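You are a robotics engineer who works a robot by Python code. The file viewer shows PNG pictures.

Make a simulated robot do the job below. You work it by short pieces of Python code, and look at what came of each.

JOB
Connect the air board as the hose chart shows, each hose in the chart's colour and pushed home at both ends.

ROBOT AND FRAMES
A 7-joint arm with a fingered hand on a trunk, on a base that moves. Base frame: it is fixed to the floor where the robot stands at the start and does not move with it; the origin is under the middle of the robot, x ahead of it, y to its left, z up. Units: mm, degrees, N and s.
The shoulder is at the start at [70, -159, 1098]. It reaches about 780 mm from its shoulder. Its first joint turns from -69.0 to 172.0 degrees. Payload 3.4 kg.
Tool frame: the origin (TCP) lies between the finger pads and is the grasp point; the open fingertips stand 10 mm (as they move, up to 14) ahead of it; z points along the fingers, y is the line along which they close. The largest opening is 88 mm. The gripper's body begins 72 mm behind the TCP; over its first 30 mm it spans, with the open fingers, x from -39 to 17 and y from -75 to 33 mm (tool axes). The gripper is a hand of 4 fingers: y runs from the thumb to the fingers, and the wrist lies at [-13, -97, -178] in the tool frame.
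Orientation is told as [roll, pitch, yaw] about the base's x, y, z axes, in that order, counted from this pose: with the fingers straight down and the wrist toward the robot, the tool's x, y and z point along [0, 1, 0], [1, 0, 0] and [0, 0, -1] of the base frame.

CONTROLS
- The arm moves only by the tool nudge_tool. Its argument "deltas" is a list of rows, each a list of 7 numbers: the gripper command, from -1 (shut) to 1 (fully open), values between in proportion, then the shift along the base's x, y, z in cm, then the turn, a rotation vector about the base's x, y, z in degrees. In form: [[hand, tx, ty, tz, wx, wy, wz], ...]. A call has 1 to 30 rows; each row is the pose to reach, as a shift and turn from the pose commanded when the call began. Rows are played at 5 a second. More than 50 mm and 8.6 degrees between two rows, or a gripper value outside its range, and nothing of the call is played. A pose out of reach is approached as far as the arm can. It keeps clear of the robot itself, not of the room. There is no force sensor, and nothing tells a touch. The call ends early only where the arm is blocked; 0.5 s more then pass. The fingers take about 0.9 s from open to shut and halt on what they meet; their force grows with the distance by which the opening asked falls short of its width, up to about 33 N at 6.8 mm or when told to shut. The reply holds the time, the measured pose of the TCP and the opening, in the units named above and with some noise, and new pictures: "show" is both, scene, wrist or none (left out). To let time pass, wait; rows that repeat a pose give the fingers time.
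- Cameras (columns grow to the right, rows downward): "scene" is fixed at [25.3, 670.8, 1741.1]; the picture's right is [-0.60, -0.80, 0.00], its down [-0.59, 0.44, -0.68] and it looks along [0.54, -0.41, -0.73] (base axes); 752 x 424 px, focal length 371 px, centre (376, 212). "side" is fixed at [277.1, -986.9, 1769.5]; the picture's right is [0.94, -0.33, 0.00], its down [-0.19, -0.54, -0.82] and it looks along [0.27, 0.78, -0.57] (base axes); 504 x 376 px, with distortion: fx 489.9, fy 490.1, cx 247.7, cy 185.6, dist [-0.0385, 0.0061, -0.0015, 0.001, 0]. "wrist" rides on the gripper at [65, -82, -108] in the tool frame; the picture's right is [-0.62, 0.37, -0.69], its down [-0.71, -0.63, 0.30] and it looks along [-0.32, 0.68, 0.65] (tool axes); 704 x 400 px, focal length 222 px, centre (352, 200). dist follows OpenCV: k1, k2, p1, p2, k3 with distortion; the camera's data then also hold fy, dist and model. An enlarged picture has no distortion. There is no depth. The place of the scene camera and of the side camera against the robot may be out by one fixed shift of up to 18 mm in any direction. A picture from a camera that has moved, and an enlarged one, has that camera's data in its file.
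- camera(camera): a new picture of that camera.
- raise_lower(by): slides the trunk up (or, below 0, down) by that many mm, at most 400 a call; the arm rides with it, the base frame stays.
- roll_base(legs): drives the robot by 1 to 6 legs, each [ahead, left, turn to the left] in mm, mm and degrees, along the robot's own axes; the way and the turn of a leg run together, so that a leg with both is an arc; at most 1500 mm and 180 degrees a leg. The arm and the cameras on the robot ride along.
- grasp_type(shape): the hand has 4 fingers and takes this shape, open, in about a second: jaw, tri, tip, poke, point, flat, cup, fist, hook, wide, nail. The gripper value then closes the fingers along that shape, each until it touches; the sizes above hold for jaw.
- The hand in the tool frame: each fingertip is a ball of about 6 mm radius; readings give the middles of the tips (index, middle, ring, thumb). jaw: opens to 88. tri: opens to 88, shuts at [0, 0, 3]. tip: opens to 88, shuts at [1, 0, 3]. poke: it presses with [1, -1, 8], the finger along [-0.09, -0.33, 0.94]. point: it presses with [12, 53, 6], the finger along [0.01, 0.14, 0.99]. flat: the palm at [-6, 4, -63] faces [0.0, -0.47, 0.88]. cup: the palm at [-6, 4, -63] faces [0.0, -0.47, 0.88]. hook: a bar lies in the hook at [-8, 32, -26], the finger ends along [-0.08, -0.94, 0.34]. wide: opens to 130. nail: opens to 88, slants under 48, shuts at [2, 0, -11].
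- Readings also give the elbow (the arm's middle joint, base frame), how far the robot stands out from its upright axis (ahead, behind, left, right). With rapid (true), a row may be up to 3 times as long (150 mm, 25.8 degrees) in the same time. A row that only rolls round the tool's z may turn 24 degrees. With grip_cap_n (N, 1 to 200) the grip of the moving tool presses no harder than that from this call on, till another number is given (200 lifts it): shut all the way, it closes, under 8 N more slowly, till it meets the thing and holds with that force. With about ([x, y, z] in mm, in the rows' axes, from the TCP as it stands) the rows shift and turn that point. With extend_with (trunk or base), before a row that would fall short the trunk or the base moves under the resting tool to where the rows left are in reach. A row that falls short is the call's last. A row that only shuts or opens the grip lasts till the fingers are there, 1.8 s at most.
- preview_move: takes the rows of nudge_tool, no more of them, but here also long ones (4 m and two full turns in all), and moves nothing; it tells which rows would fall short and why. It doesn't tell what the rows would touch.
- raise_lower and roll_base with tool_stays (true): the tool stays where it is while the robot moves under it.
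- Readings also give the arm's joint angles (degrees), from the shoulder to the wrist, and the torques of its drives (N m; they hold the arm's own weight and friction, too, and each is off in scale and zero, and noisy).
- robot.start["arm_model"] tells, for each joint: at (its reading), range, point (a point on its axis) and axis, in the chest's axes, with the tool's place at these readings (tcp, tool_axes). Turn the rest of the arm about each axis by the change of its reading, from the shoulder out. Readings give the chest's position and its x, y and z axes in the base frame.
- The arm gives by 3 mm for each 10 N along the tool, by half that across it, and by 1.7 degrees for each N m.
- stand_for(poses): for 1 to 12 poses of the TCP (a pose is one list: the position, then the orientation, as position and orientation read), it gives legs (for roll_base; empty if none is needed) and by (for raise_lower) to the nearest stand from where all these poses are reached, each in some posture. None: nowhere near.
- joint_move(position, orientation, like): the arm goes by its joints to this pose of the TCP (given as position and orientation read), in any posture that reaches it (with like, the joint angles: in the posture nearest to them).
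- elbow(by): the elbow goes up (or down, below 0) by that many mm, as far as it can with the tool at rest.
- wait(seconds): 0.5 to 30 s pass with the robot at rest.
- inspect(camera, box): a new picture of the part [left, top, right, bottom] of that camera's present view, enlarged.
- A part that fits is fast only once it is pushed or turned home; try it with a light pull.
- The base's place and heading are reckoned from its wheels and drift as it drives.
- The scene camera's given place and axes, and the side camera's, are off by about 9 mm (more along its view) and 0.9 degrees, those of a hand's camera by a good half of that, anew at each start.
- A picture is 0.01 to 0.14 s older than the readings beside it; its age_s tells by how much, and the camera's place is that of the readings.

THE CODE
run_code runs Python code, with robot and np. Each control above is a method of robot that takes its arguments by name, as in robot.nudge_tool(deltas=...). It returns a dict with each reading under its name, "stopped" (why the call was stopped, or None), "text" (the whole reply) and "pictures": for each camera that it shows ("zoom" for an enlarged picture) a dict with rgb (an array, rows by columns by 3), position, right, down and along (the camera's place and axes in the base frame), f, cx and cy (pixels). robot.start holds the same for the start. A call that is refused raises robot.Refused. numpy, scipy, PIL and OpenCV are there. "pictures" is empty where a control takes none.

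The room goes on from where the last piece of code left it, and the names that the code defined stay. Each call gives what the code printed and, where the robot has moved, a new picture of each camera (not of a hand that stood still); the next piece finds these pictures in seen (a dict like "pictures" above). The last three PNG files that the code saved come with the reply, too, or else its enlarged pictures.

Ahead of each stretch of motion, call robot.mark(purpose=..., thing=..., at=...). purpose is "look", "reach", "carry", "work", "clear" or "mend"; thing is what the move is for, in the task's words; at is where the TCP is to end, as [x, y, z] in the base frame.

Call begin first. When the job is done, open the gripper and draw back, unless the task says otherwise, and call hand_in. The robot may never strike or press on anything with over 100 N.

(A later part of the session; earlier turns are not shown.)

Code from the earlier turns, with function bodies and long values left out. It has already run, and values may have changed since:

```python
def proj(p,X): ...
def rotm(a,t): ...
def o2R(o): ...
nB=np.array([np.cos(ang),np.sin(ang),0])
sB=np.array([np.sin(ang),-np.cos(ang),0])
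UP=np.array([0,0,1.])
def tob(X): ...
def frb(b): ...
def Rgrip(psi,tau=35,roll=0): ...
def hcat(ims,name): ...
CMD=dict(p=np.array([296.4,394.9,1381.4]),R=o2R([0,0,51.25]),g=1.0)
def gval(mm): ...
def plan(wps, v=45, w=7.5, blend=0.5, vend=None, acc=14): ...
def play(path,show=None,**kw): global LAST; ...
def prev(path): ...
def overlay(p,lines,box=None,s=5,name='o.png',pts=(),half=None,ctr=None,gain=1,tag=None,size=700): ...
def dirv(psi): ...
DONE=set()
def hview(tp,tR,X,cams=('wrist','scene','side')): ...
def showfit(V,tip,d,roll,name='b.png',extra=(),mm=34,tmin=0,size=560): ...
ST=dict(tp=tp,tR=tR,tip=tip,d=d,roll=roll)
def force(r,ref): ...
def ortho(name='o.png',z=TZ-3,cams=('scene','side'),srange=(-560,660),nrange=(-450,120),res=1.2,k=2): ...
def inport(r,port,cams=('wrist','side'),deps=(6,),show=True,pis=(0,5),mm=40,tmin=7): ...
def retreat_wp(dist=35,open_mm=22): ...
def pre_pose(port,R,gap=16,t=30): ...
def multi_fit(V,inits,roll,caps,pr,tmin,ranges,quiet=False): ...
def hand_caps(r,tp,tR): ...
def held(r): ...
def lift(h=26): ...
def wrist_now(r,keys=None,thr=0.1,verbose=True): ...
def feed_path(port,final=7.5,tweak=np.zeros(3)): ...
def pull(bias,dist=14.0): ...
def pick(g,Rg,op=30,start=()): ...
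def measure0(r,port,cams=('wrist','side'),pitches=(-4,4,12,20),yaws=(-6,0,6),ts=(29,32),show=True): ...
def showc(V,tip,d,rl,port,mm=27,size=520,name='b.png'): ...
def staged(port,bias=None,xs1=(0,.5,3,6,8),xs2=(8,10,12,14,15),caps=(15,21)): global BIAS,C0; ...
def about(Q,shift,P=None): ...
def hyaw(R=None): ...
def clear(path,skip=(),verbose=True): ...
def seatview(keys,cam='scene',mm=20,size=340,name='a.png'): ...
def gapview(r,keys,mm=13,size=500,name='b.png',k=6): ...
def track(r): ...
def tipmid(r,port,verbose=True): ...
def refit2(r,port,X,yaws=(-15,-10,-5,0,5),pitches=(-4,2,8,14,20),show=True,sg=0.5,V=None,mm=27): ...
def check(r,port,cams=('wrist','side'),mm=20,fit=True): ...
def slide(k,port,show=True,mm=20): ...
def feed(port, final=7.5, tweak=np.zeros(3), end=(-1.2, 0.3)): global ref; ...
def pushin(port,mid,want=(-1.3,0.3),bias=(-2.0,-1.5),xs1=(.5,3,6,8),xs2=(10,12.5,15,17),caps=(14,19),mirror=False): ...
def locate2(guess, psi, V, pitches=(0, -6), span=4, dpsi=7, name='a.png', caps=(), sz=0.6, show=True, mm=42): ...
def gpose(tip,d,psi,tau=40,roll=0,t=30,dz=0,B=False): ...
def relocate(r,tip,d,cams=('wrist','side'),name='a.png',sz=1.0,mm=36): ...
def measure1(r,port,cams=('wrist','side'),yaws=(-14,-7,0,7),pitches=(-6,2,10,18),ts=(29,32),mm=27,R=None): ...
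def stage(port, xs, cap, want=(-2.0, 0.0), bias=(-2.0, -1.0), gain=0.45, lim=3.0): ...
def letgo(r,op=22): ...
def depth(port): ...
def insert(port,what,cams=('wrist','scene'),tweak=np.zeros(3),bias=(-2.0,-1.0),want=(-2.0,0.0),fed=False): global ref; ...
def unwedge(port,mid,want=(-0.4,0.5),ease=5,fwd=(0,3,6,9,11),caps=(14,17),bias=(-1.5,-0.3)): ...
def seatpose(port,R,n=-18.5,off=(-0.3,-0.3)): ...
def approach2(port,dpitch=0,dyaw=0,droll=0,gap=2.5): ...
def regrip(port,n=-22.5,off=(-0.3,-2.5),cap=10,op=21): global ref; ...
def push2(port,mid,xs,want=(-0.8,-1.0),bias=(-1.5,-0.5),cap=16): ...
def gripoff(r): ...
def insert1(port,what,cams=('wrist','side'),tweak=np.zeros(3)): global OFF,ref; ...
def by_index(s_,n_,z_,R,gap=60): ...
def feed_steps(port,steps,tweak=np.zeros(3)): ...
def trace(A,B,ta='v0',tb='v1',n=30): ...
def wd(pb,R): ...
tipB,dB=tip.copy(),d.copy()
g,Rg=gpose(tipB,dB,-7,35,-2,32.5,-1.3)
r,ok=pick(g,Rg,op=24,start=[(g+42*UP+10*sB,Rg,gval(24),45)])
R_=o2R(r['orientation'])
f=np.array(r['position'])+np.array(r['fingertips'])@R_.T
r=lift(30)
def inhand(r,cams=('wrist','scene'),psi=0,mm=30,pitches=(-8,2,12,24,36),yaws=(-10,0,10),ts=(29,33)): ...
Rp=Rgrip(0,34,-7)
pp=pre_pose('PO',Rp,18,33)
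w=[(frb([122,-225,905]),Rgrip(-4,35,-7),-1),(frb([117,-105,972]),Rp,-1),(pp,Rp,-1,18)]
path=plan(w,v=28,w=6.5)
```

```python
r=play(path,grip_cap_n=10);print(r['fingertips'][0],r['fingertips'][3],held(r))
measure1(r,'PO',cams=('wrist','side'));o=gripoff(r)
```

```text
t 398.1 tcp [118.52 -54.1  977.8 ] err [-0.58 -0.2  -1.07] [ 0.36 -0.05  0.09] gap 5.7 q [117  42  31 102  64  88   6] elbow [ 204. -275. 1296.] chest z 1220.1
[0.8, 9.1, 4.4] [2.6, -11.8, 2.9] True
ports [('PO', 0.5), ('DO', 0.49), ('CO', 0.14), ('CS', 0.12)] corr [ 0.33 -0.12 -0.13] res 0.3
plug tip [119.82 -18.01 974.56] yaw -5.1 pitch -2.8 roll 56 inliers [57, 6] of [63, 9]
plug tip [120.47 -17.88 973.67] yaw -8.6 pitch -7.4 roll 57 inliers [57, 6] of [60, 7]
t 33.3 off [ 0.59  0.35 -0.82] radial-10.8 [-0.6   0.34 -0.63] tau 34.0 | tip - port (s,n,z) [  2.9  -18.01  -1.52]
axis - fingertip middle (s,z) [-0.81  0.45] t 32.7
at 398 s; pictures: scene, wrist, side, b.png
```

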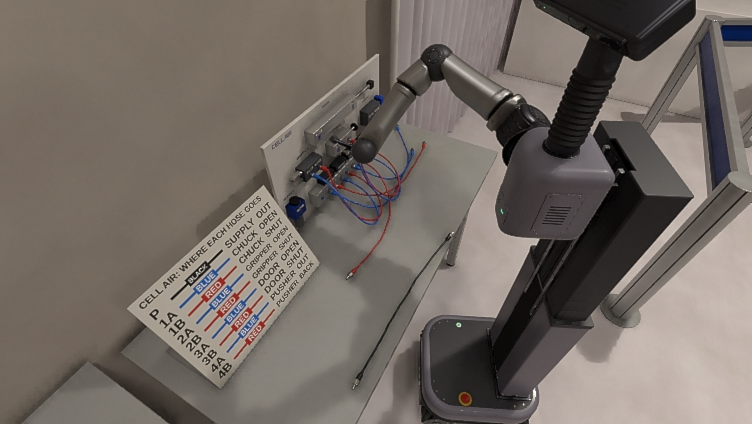

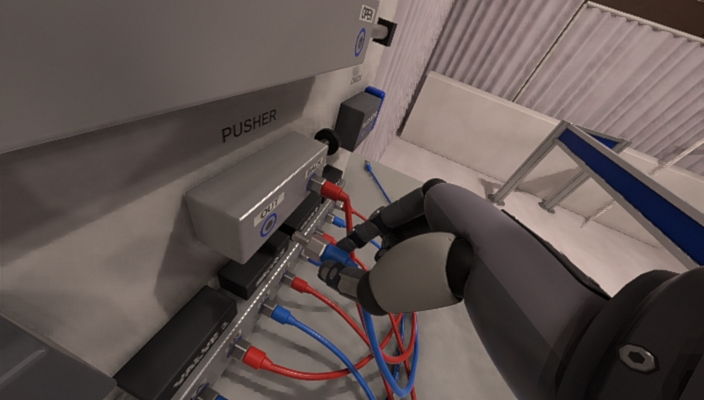

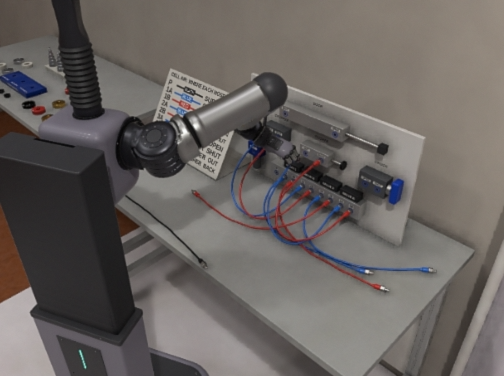

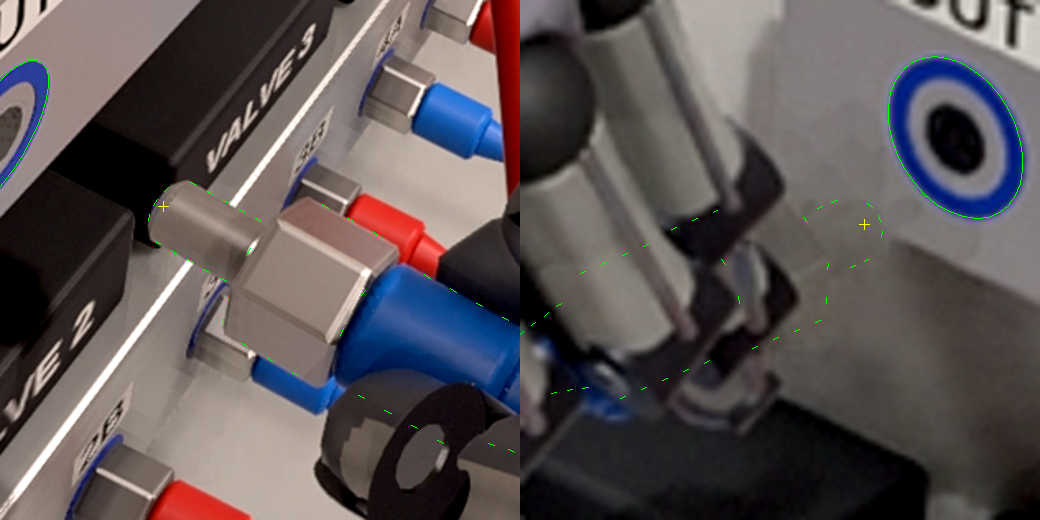

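```python
tp,tR=ST['tp'],ST['tR']
V=hview(tp,tR,ST['tip']-8*nB,('wrist','side','scene'))
def stretch(V,C,mm=16,size=520,name='a.png',lo=2,hi=98):
    ims=[]
    for p in V:
        half=mm*p['f']/((C-p['position'])@p['along']);u=proj(p,C);q=dict(p);a=p['rgb'].astype(float)
        sub=a[max(0,int(u[1]-half)):int(u[1]+half),max(0,int(u[0]-half)):int(u[0]+half)]
        l,h=np.percentile(sub,[lo,hi]);q['rgb']=np.clip((a-l)/(h-l)*255,0,255)
        ims.append(overlay(q,[],name=None,ctr=C,half=half,gain=1.0,size=size))
    hcat(ims,name)
stretch(V,ST['tip']-6*nB,mm=14,lo=10,hi=92)
```

```text
at 398 s; pictures: a.png
```

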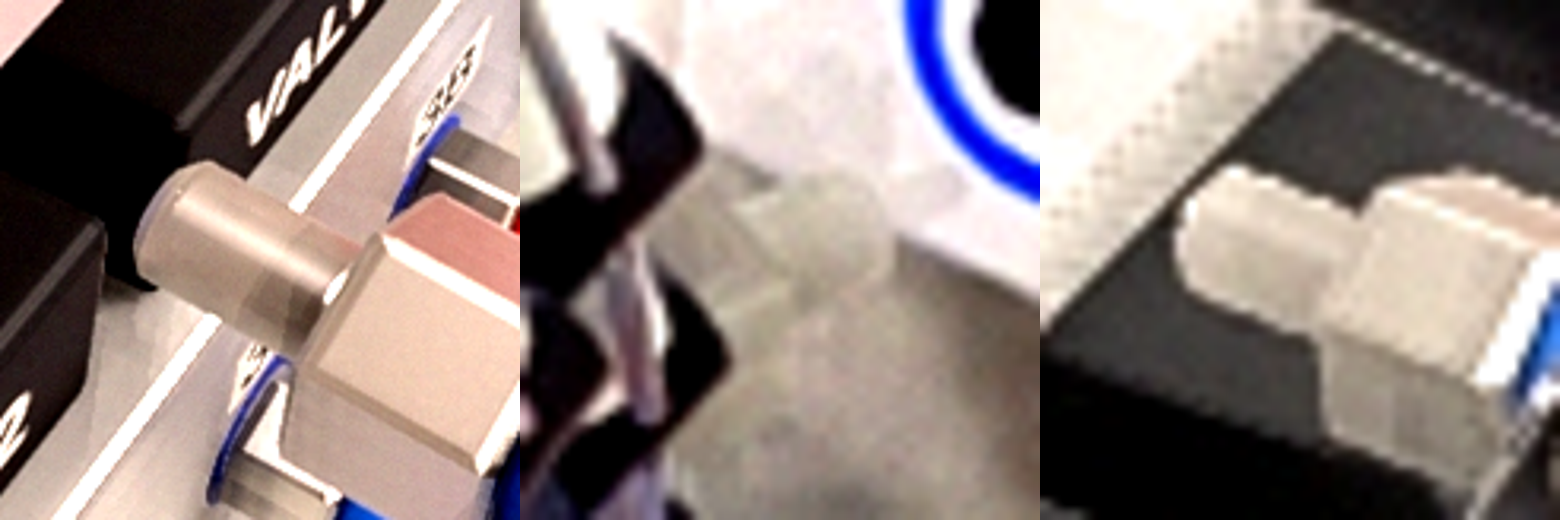

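```python
measure1(r,'PO',cams=('wrist','scene','side'));o=gripoff(r)
```

```text
ports [('PO', 0.5), ('DO', 0.49), ('CO', 0.14), ('CS', 0.12)] corr [ 0.33 -0.12 -0.13] res 0.3
plug tip [119.96 -17.87 974.34] yaw -4.6 pitch -2.1 roll 53 inliers [58, 35, 9] of [64, 38, 12]
plug tip [119.98 -17.87 974.31] yaw -4.6 pitch -2.2 roll 53 inliers [58, 34, 10] of [64, 38, 11]
t 33.5 off [ 0.18  0.69 -0.32] radial-10.8 [-0.32  0.31 -0.2 ] tau 34.0 | tip - port (s,n,z) [  3.04 -17.87  -1.73]
axis - fingertip middle (s,z) [-0.39 -0.14] t 32.9
at 398 s; pictures: b.png
```

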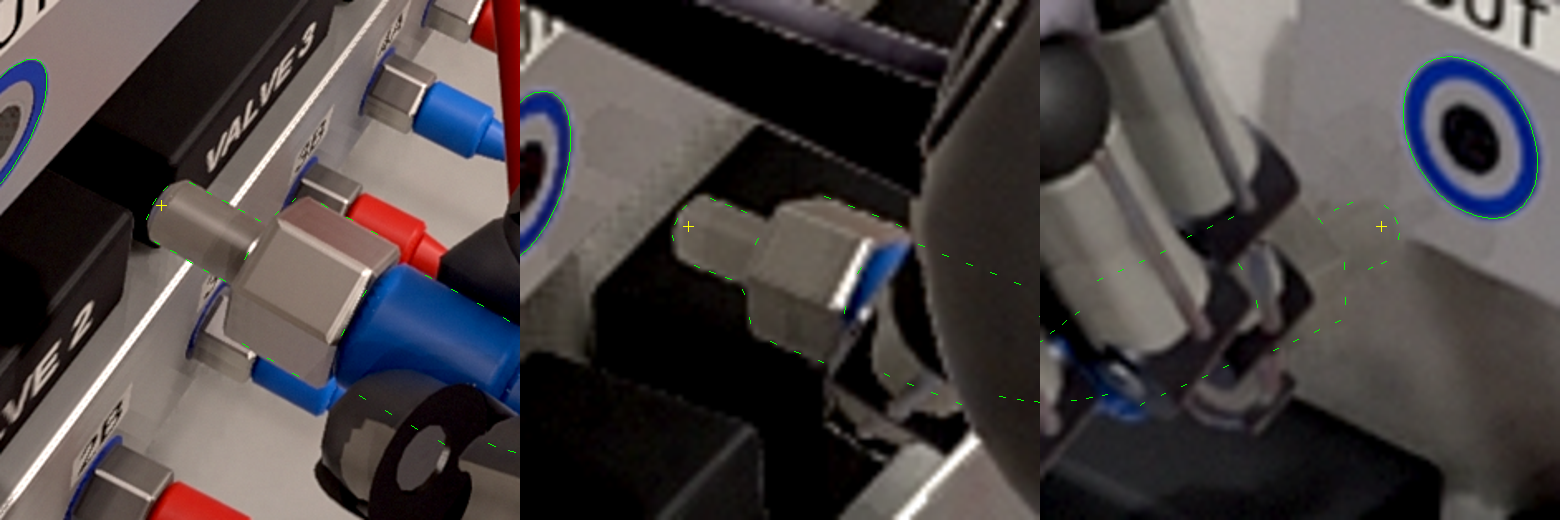

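```python
robot.mark(purpose='work',thing='push blue plug into PUSHER OUT',at=[float(x) for x in pre_pose('PO',CMD['R'],-12,33)])
r=approach2('PO',dpitch=1,dyaw=1);check(r,'PO',cams=('wrist','scene','side'))
```

```text
clear [('door', (np.float64(21.1), 'cam', 3)), ('push', (np.float64(27.4), 'ix', 3)), ('plugPB', (np.float64(31.7), 'kn2', 3)), ('board', (np.float64(56.7), 'cam', 3))]
t 399.2 tcp [117.14 -38.28 979.9 ] err [ 0.62  0.31 -0.12] [ 0.14  0.19 -0.13] gap 5.4 q [115  42  32  99  62  87   4] elbow [ 200. -270. 1291.] chest z 1220.1
tracked [ 0.58 -3.06 -0.07] [ 0.79 -0.14]
plug tip [116.19  -3.15 975.62] yaw -1.1 pitch -0.3 roll 50 inliers [56, 28, 13] of [61, 32, 13]
plug tip [116.2   -3.16 975.59] yaw -1.2 pitch -0.4 roll 50 inliers [57, 27, 12] of [62, 33, 13]
fitted  [-0.73 -3.15 -0.46] [-0.67 -0.47]
at 399 s; pictures: scene, wrist, side, b.png
```

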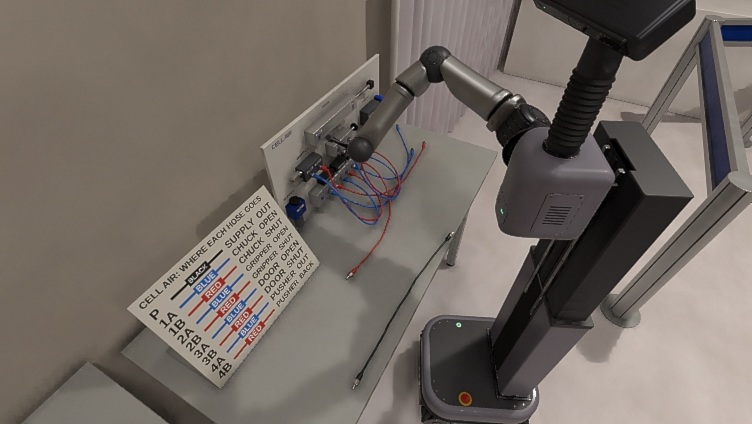

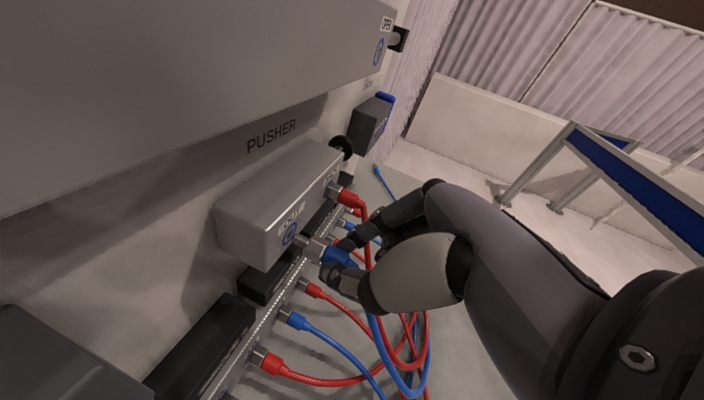

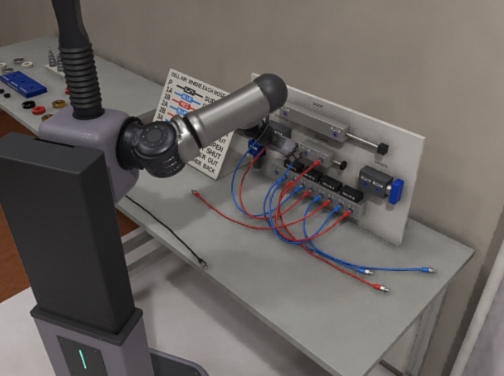

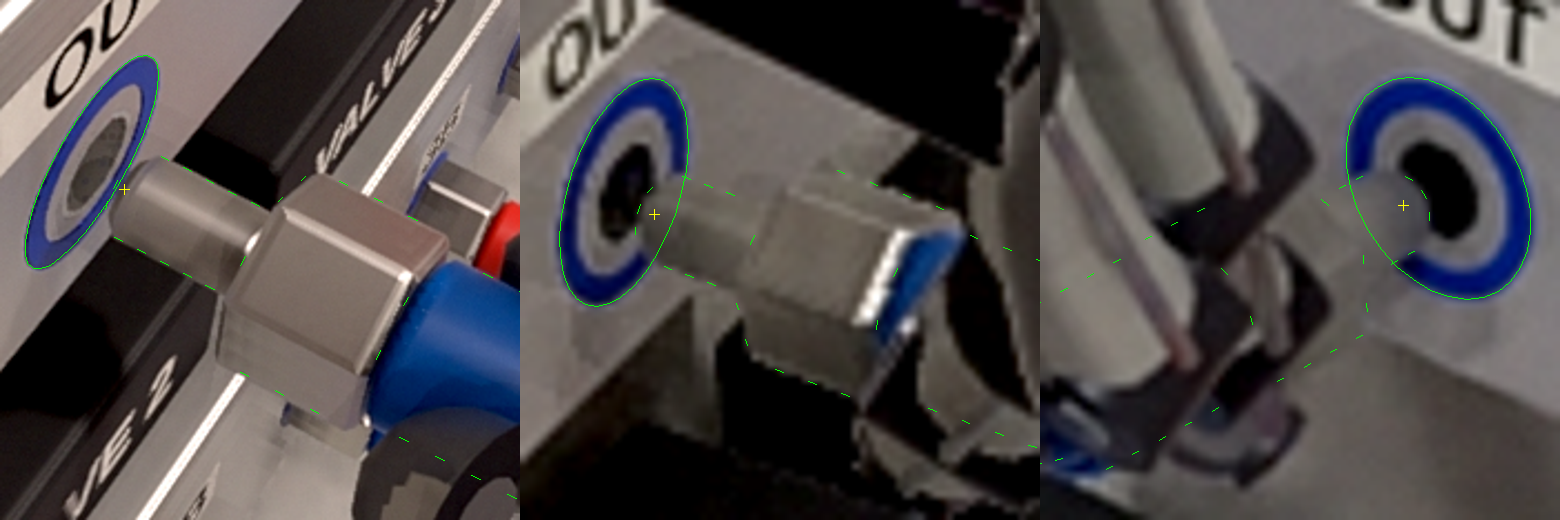

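```python
ref=dict(r);r=play(feed_path('PO'));print('F',force(r,ref));inport(r,'PO',cams=('wrist','scene','side'),deps=(3,6),pis=(-2,3),tmin=4,mm=26);mid=tipmid(r,'PO')
```

```text
t 400.8 tcp [117.62 -30.27 980.7 ] err [-0.27 -2.32  0.42] [ 0.14  0.19 -0.13] gap 3.9 q [115  42  33  97  62  86   2] elbow [ 200. -271. 1290.] chest z 1219.7
F [-0.8   3.25  0.07]
ports [('PO', 0.34), ('DO', 0.35)] corr [ 0.23 -0.39 -0.56] res 0.3
plug tip [117.03   3.86 975.49] yaw 0.9 pitch -0.5 roll -4 inliers [49, 19, 7] of [52, 22, 7]
plug tip [116.66   4.17 976.  ] yaw 1.5 pitch 0.4 roll 56 inliers [47, 17, 8] of [52, 22, 8]
tips rel port [ 10.54 -27.12   1.54] [ -8.71 -28.57   0.99] tool err [ 0.5  -2.74 -0.52]
index [ 10.61 -27.13   1.53] thumb [ -8.64 -28.57   0.99] mid [  0.98 -27.85   1.26]
at 401 s; pictures: scene, wrist, side, b.png
```

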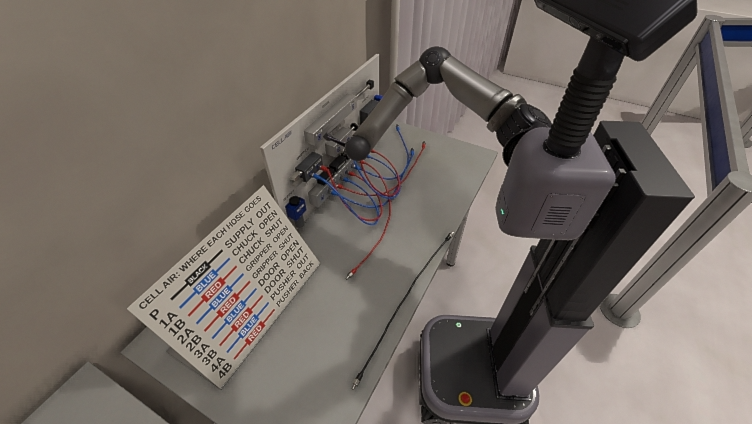

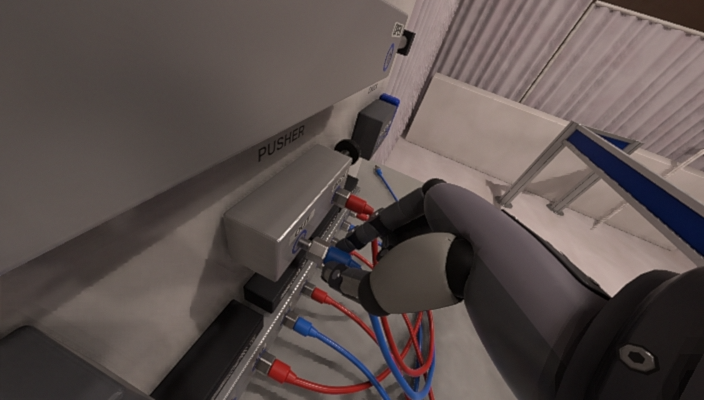

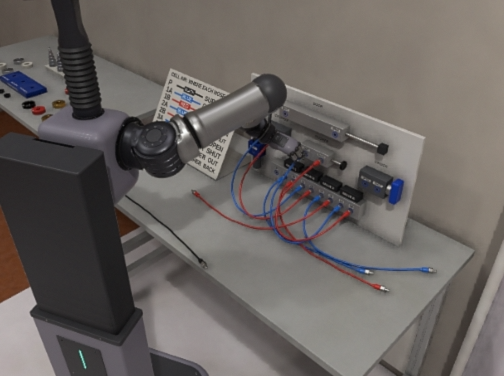

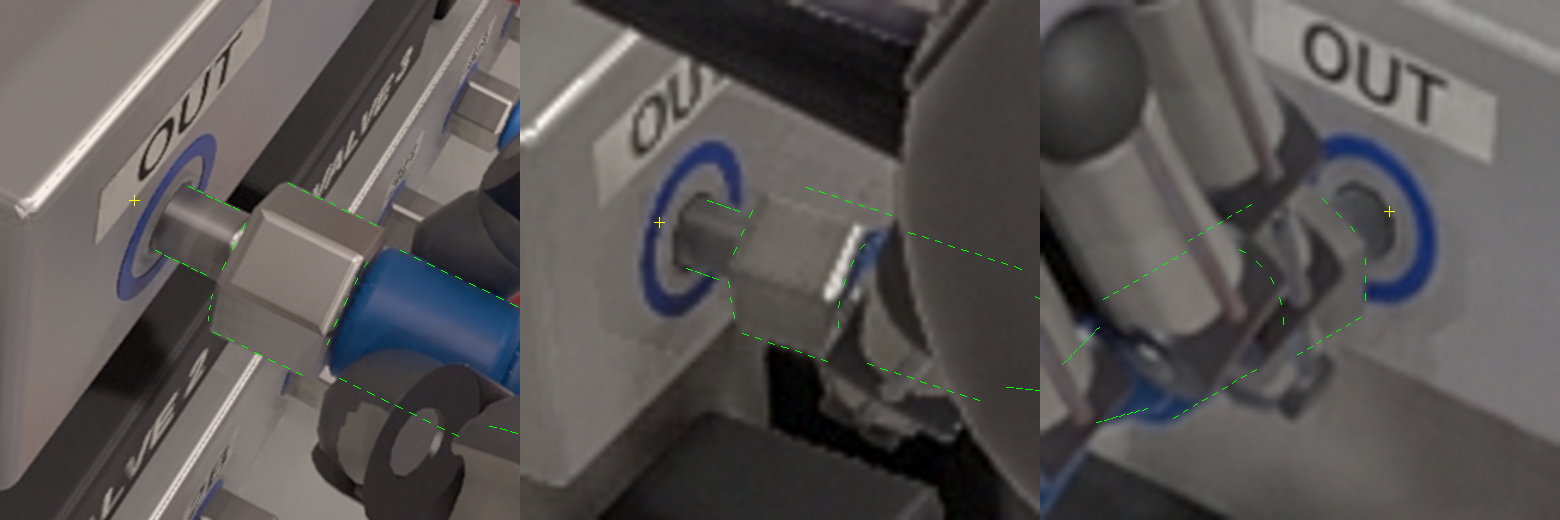

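```python
r,mid=push2('PO',mid,(.5,3,5.5,7.5),want=(-0.6,-0.4),bias=(-1.5,-1.5),cap=13)
inport(r,'PO',cams=('wrist','scene'),deps=(5,8),pis=(-2,3),tmin=7,mm=26)
```

```text
t 402.2 tcp [117.55 -26.56 978.2 ] err [ 1.99 -6.11  0.33] [ 0.1   0.28 -0.34] gap 4.4 q [114  41  33  95  63  85   1] elbow [ 198. -266. 1286.] chest z 1219.1
F [-2.    9.36 -0.3 ] [1.6, 9.8, 5.9] [0.7, -10.0, 1.8]
index [ 10.92 -21.69  -0.24] thumb [ -9.04 -24.97   0.27] mid [  0.94 -23.33   0.01]
ports [('PO', 0.26), ('DO', 0.3)] corr [ 0.01 -0.81  0.08] res 0.2
plug tip [117.2    6.73 975.55] yaw -2.6 pitch -4.2 roll -6 inliers [44, 12] of [46, 14]
plug tip [115.35   7.89 977.86] yaw 3.9 pitch 4.0 roll 55 inliers [43, 12] of [43, 15]
tips rel port [ 10.92 -21.69  -0.24] [ -9.04 -24.97   0.27] tool err [ 2.13 -6.02  0.72]
at 402 s; pictures: scene, wrist, side, b.png
```

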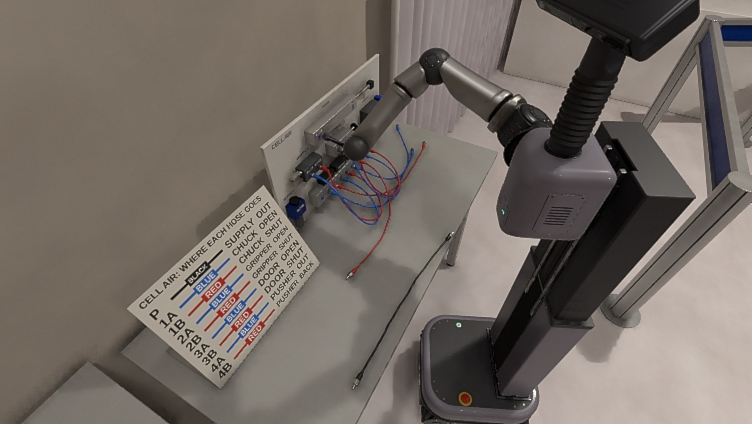

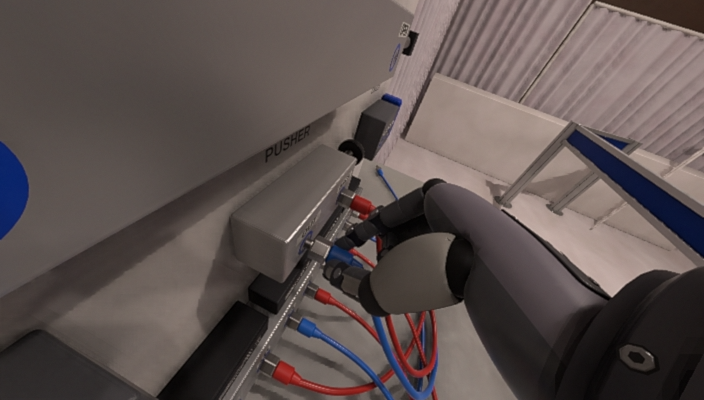

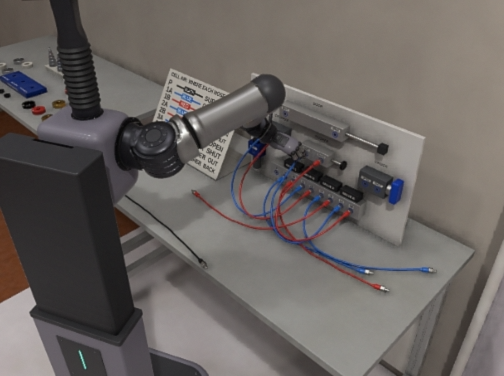

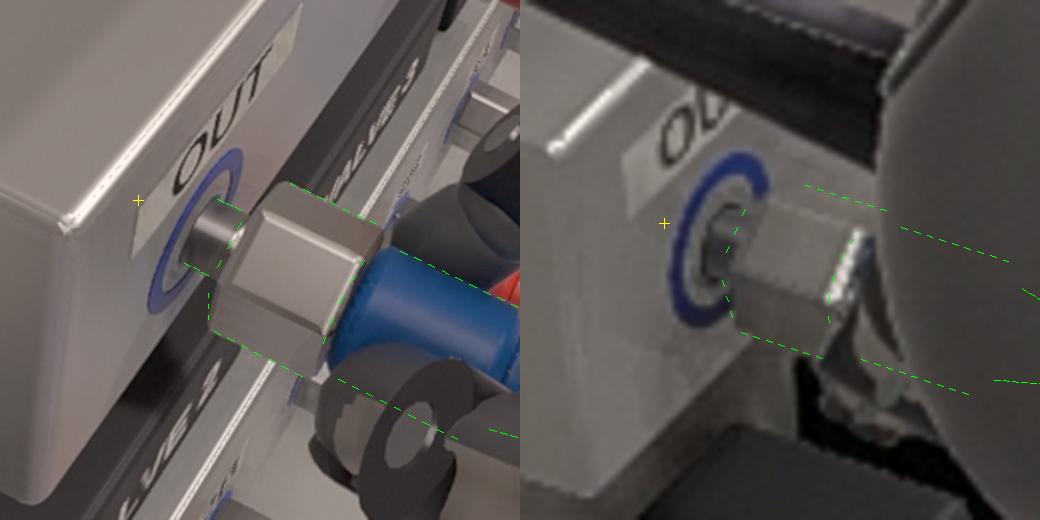

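```python
r,mid=push2('PO',mid,(2,5,7.5,9.5,11),want=(-0.7,-0.8),bias=(-2.5,-1),cap=16);gapview(r,['PO','PB'])
```

```text
t 403.7 tcp [115.44 -19.96 979.6 ] err [  3.35 -10.5    3.28] [ 0.1   0.28 -0.64] gap 5.3 q [112  40  34  91  64  84   0] elbow [ 189. -266. 1283.] chest z 1220.6
F [-5.2  16.89 -5.65] [-0.1, 10.1, 4.3] [-1.3, -9.1, 1.5]
index [  8.57 -16.51   0.86] thumb [-10.67 -19.19   0.21] mid [ -1.05 -17.85   0.53]
at 404 s; pictures: scene, wrist, side, b.png
```

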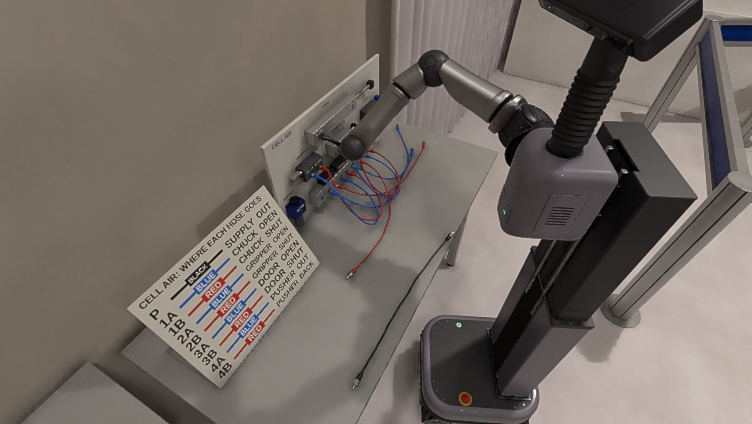

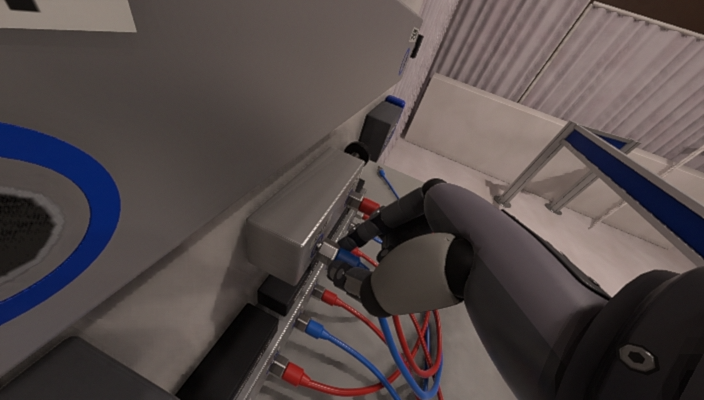

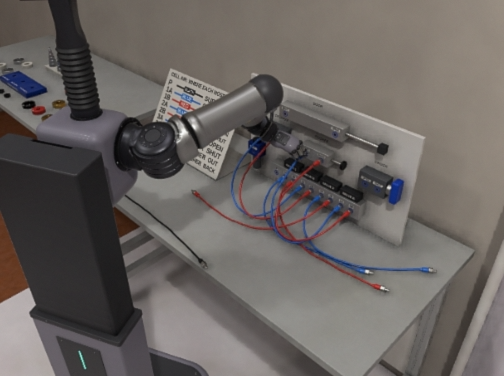

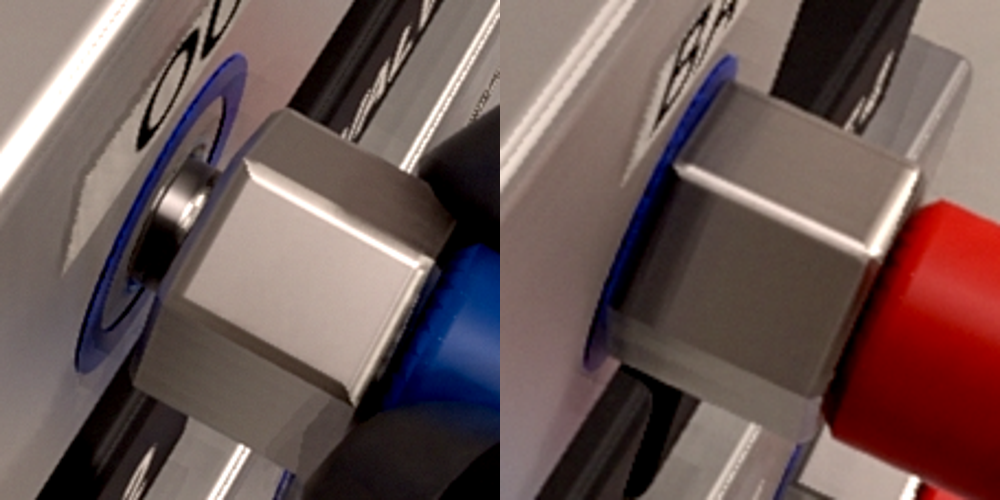

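```python
inport(r,'PO',cams=('wrist','scene','side'),deps=(8,10),pis=(-3,3),tmin=8,mm=24);clear([(np.array(r['position']),CMD['R'],-1)])
```

```text
ports [('PO', 0.2), ('DO', 0.21)] corr [ 0.1  -0.62 -0.39] res 0.2
plug tip [116.28  10.47 976.73] yaw 0.3 pitch 3.4 roll -3 inliers [40, 6, 13] of [40, 7, 14]
plug tip [116.63   9.68 976.25] yaw -0.3 pitch 2.7 roll 57 inliers [34, 8, 13] of [35, 8, 14]
tips rel port [  8.57 -16.51   0.86] [-10.67 -19.19   0.21] tool err [ 2.96 -9.48  2.99]
clear [('door', (np.float64(18.4), 'cam', 0)), ('push', (np.float64(24.8), 'ix', 0)), ('plugPB', (np.float64(32.4), 'kn2', 0)), ('board', (np.float64(54.1), 'cam', 0))]
at 404 s; pictures: b.png
```

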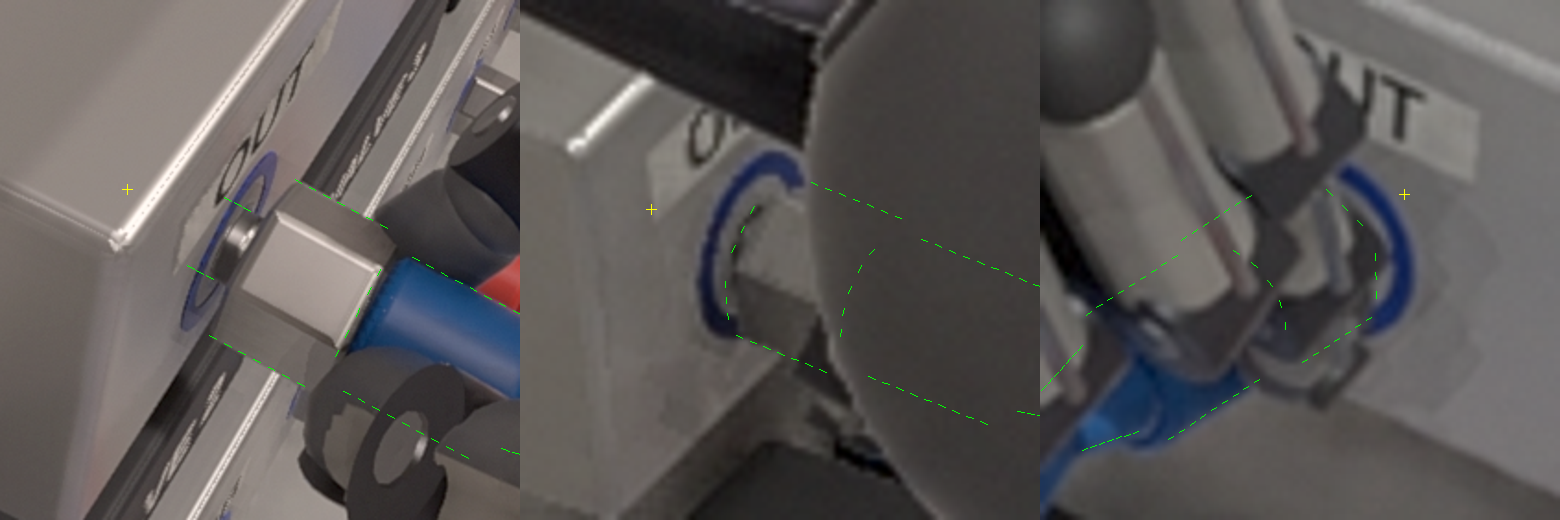

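```python
c=CMD['p'].copy()
r=play([(c+1.2*UP+0.8*sB+0.3*nB,CMD['R'],-1),(c+2.2*UP+1.3*sB+1.5*nB,CMD['R'],-1),(c+2.4*UP+1.3*sB+3*nB,CMD['R'],-1)],grip_cap_n=17);print('F',force(r,ref),r['fingertips'][0],r['fingertips'][3]);mid=tipmid(r,'PO');gapview(r,['PO','PB'])
```

```text
t 404.5 tcp [115.87 -17.49 980.8 ] err [  2.48 -11.04   2.08] [ 0.1   0.28 -0.54] gap 4.2 q [112  40  34  91  64  84  -1] elbow [ 189. -266. 1283.] chest z 1220.5
F [-3.46 17.13 -4.07] [0.6, 10.0, 5.0] [-2.5, -9.0, 0.6]
index [  9.08 -12.94   1.66] thumb [ -9.98 -18.12   1.24] mid [ -0.45 -15.53   1.45]
at 404 s; pictures: scene, wrist, side, b.png
```

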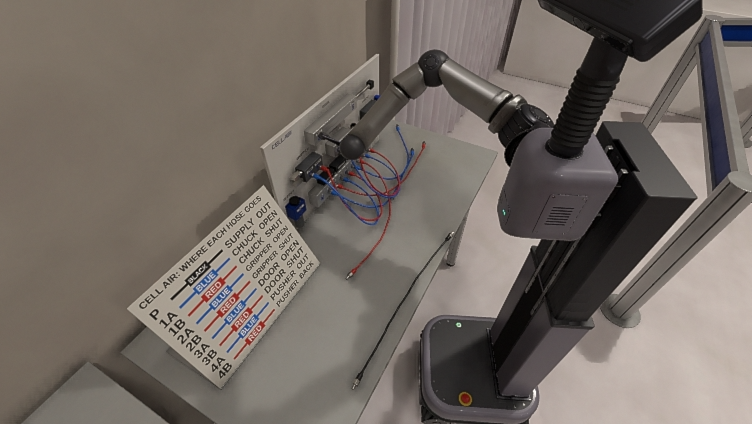

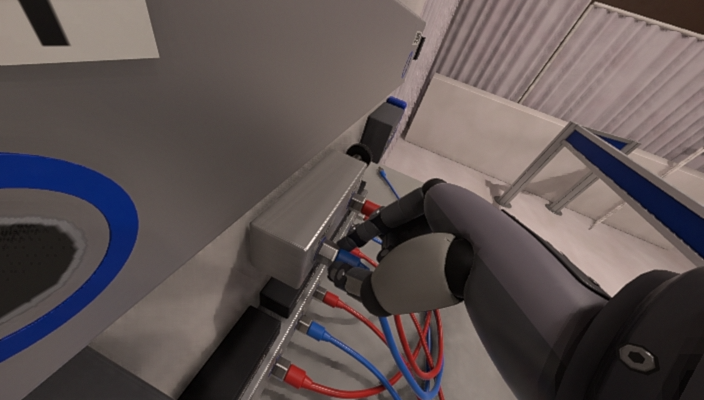

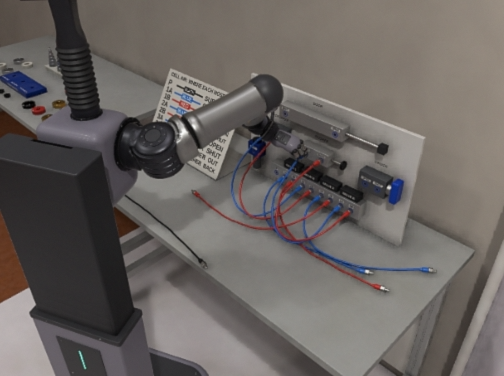

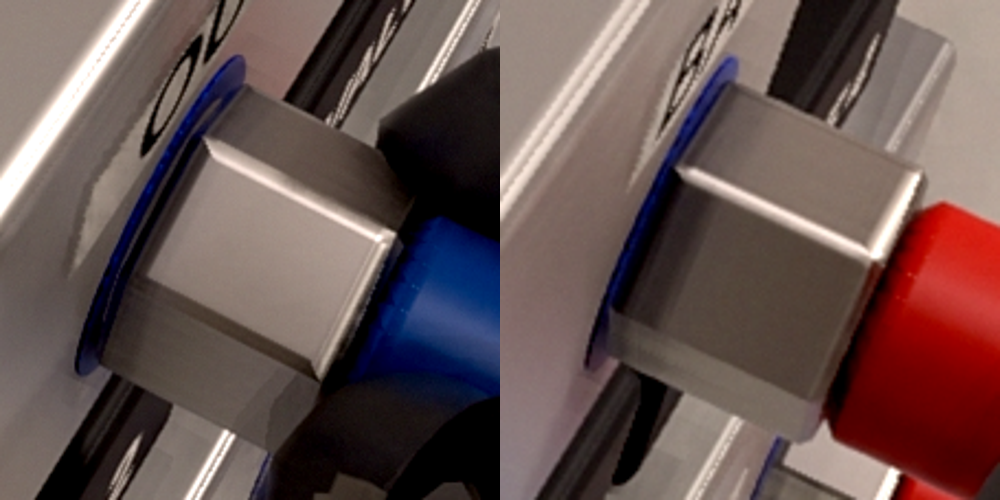

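```python
c=CMD['p'].copy()
r=play([(c+0.4*UP+1.2*nB,CMD['R'],-1),(c+0.6*UP+2.2*nB,CMD['R'],-1)],grip_cap_n=18);print('F',force(r,ref),r['fingertips'][0],r['fingertips'][3]);mid=tipmid(r,'PO');gapview(r,['PO','PB'],mm=11,size=600)
```

```text
t 405.0 tcp [115.22 -14.28 980.1 ] err [  1.83 -10.03   0.78] [ 0.06  0.37 -0.75] gap 4.1 q [112  40  34  90  64  84  -1] elbow [ 189. -267. 1285.] chest z 1220.5
F [-3.54 19.91 -3.14] [0.6, 10.0, 5.0] [-3.4, -8.5, 1.7]
index [  8.5  -12.11   2.31] thumb [ -9.9  -17.35   0.55] mid [ -0.7  -14.73   1.43]
at 405 s; pictures: scene, wrist, side, b.png
```

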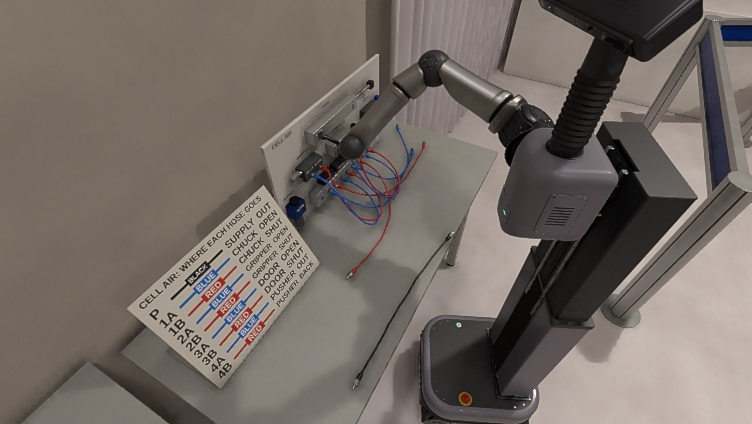

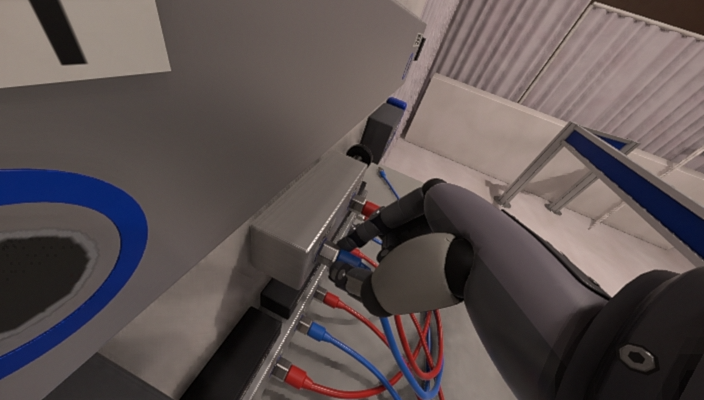

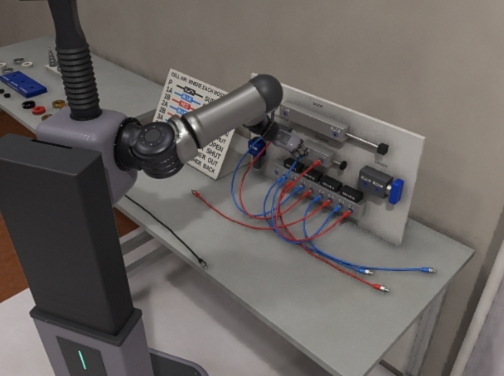

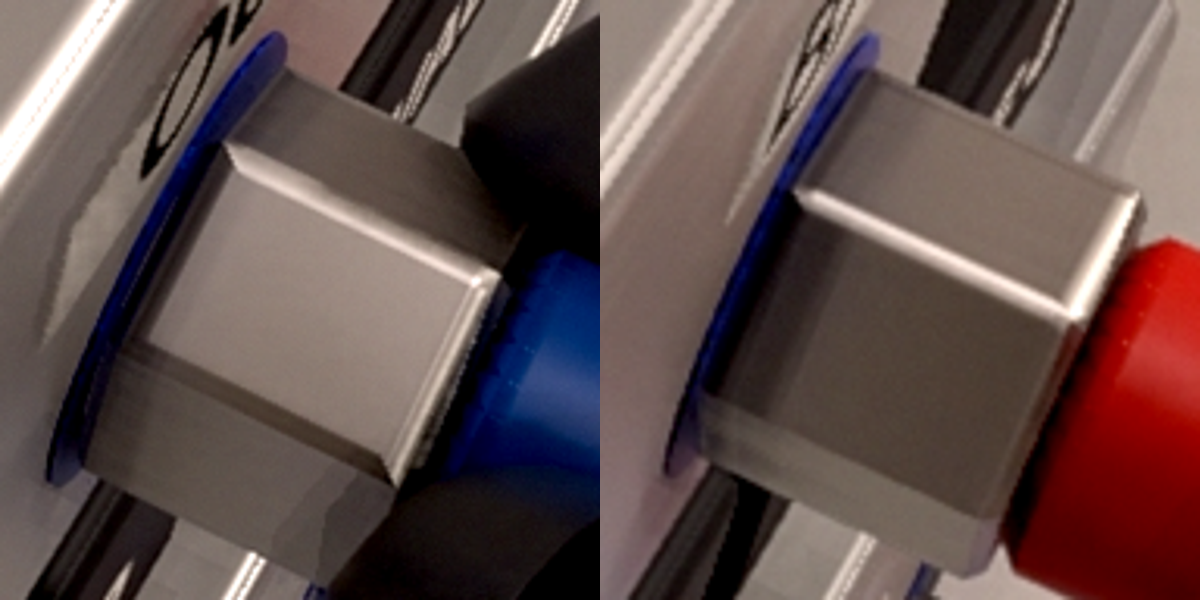

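```python
robot.mark(purpose='clear',thing='blue plug in PUSHER OUT',at=[float(x) for x in retreat_wp(35,22)[0]])
r=letgo(r);DONE.add('PO');gapview(r,['PO','PB'],mm=11,size=500);ortho(srange=(-300,660),res=1.0)
```

```text
t 406.0 tcp [114.99 -13.83 981.4 ] err [-0.32  0.95  1.26] [ 0.19  0.1  -0.12] gap 15.6 q [113  40  33  92  63  84   0] elbow [ 191. -269. 1291.] chest z 1220.1
at 406 s; pictures: scene, wrist, side, b.png, o.png
```

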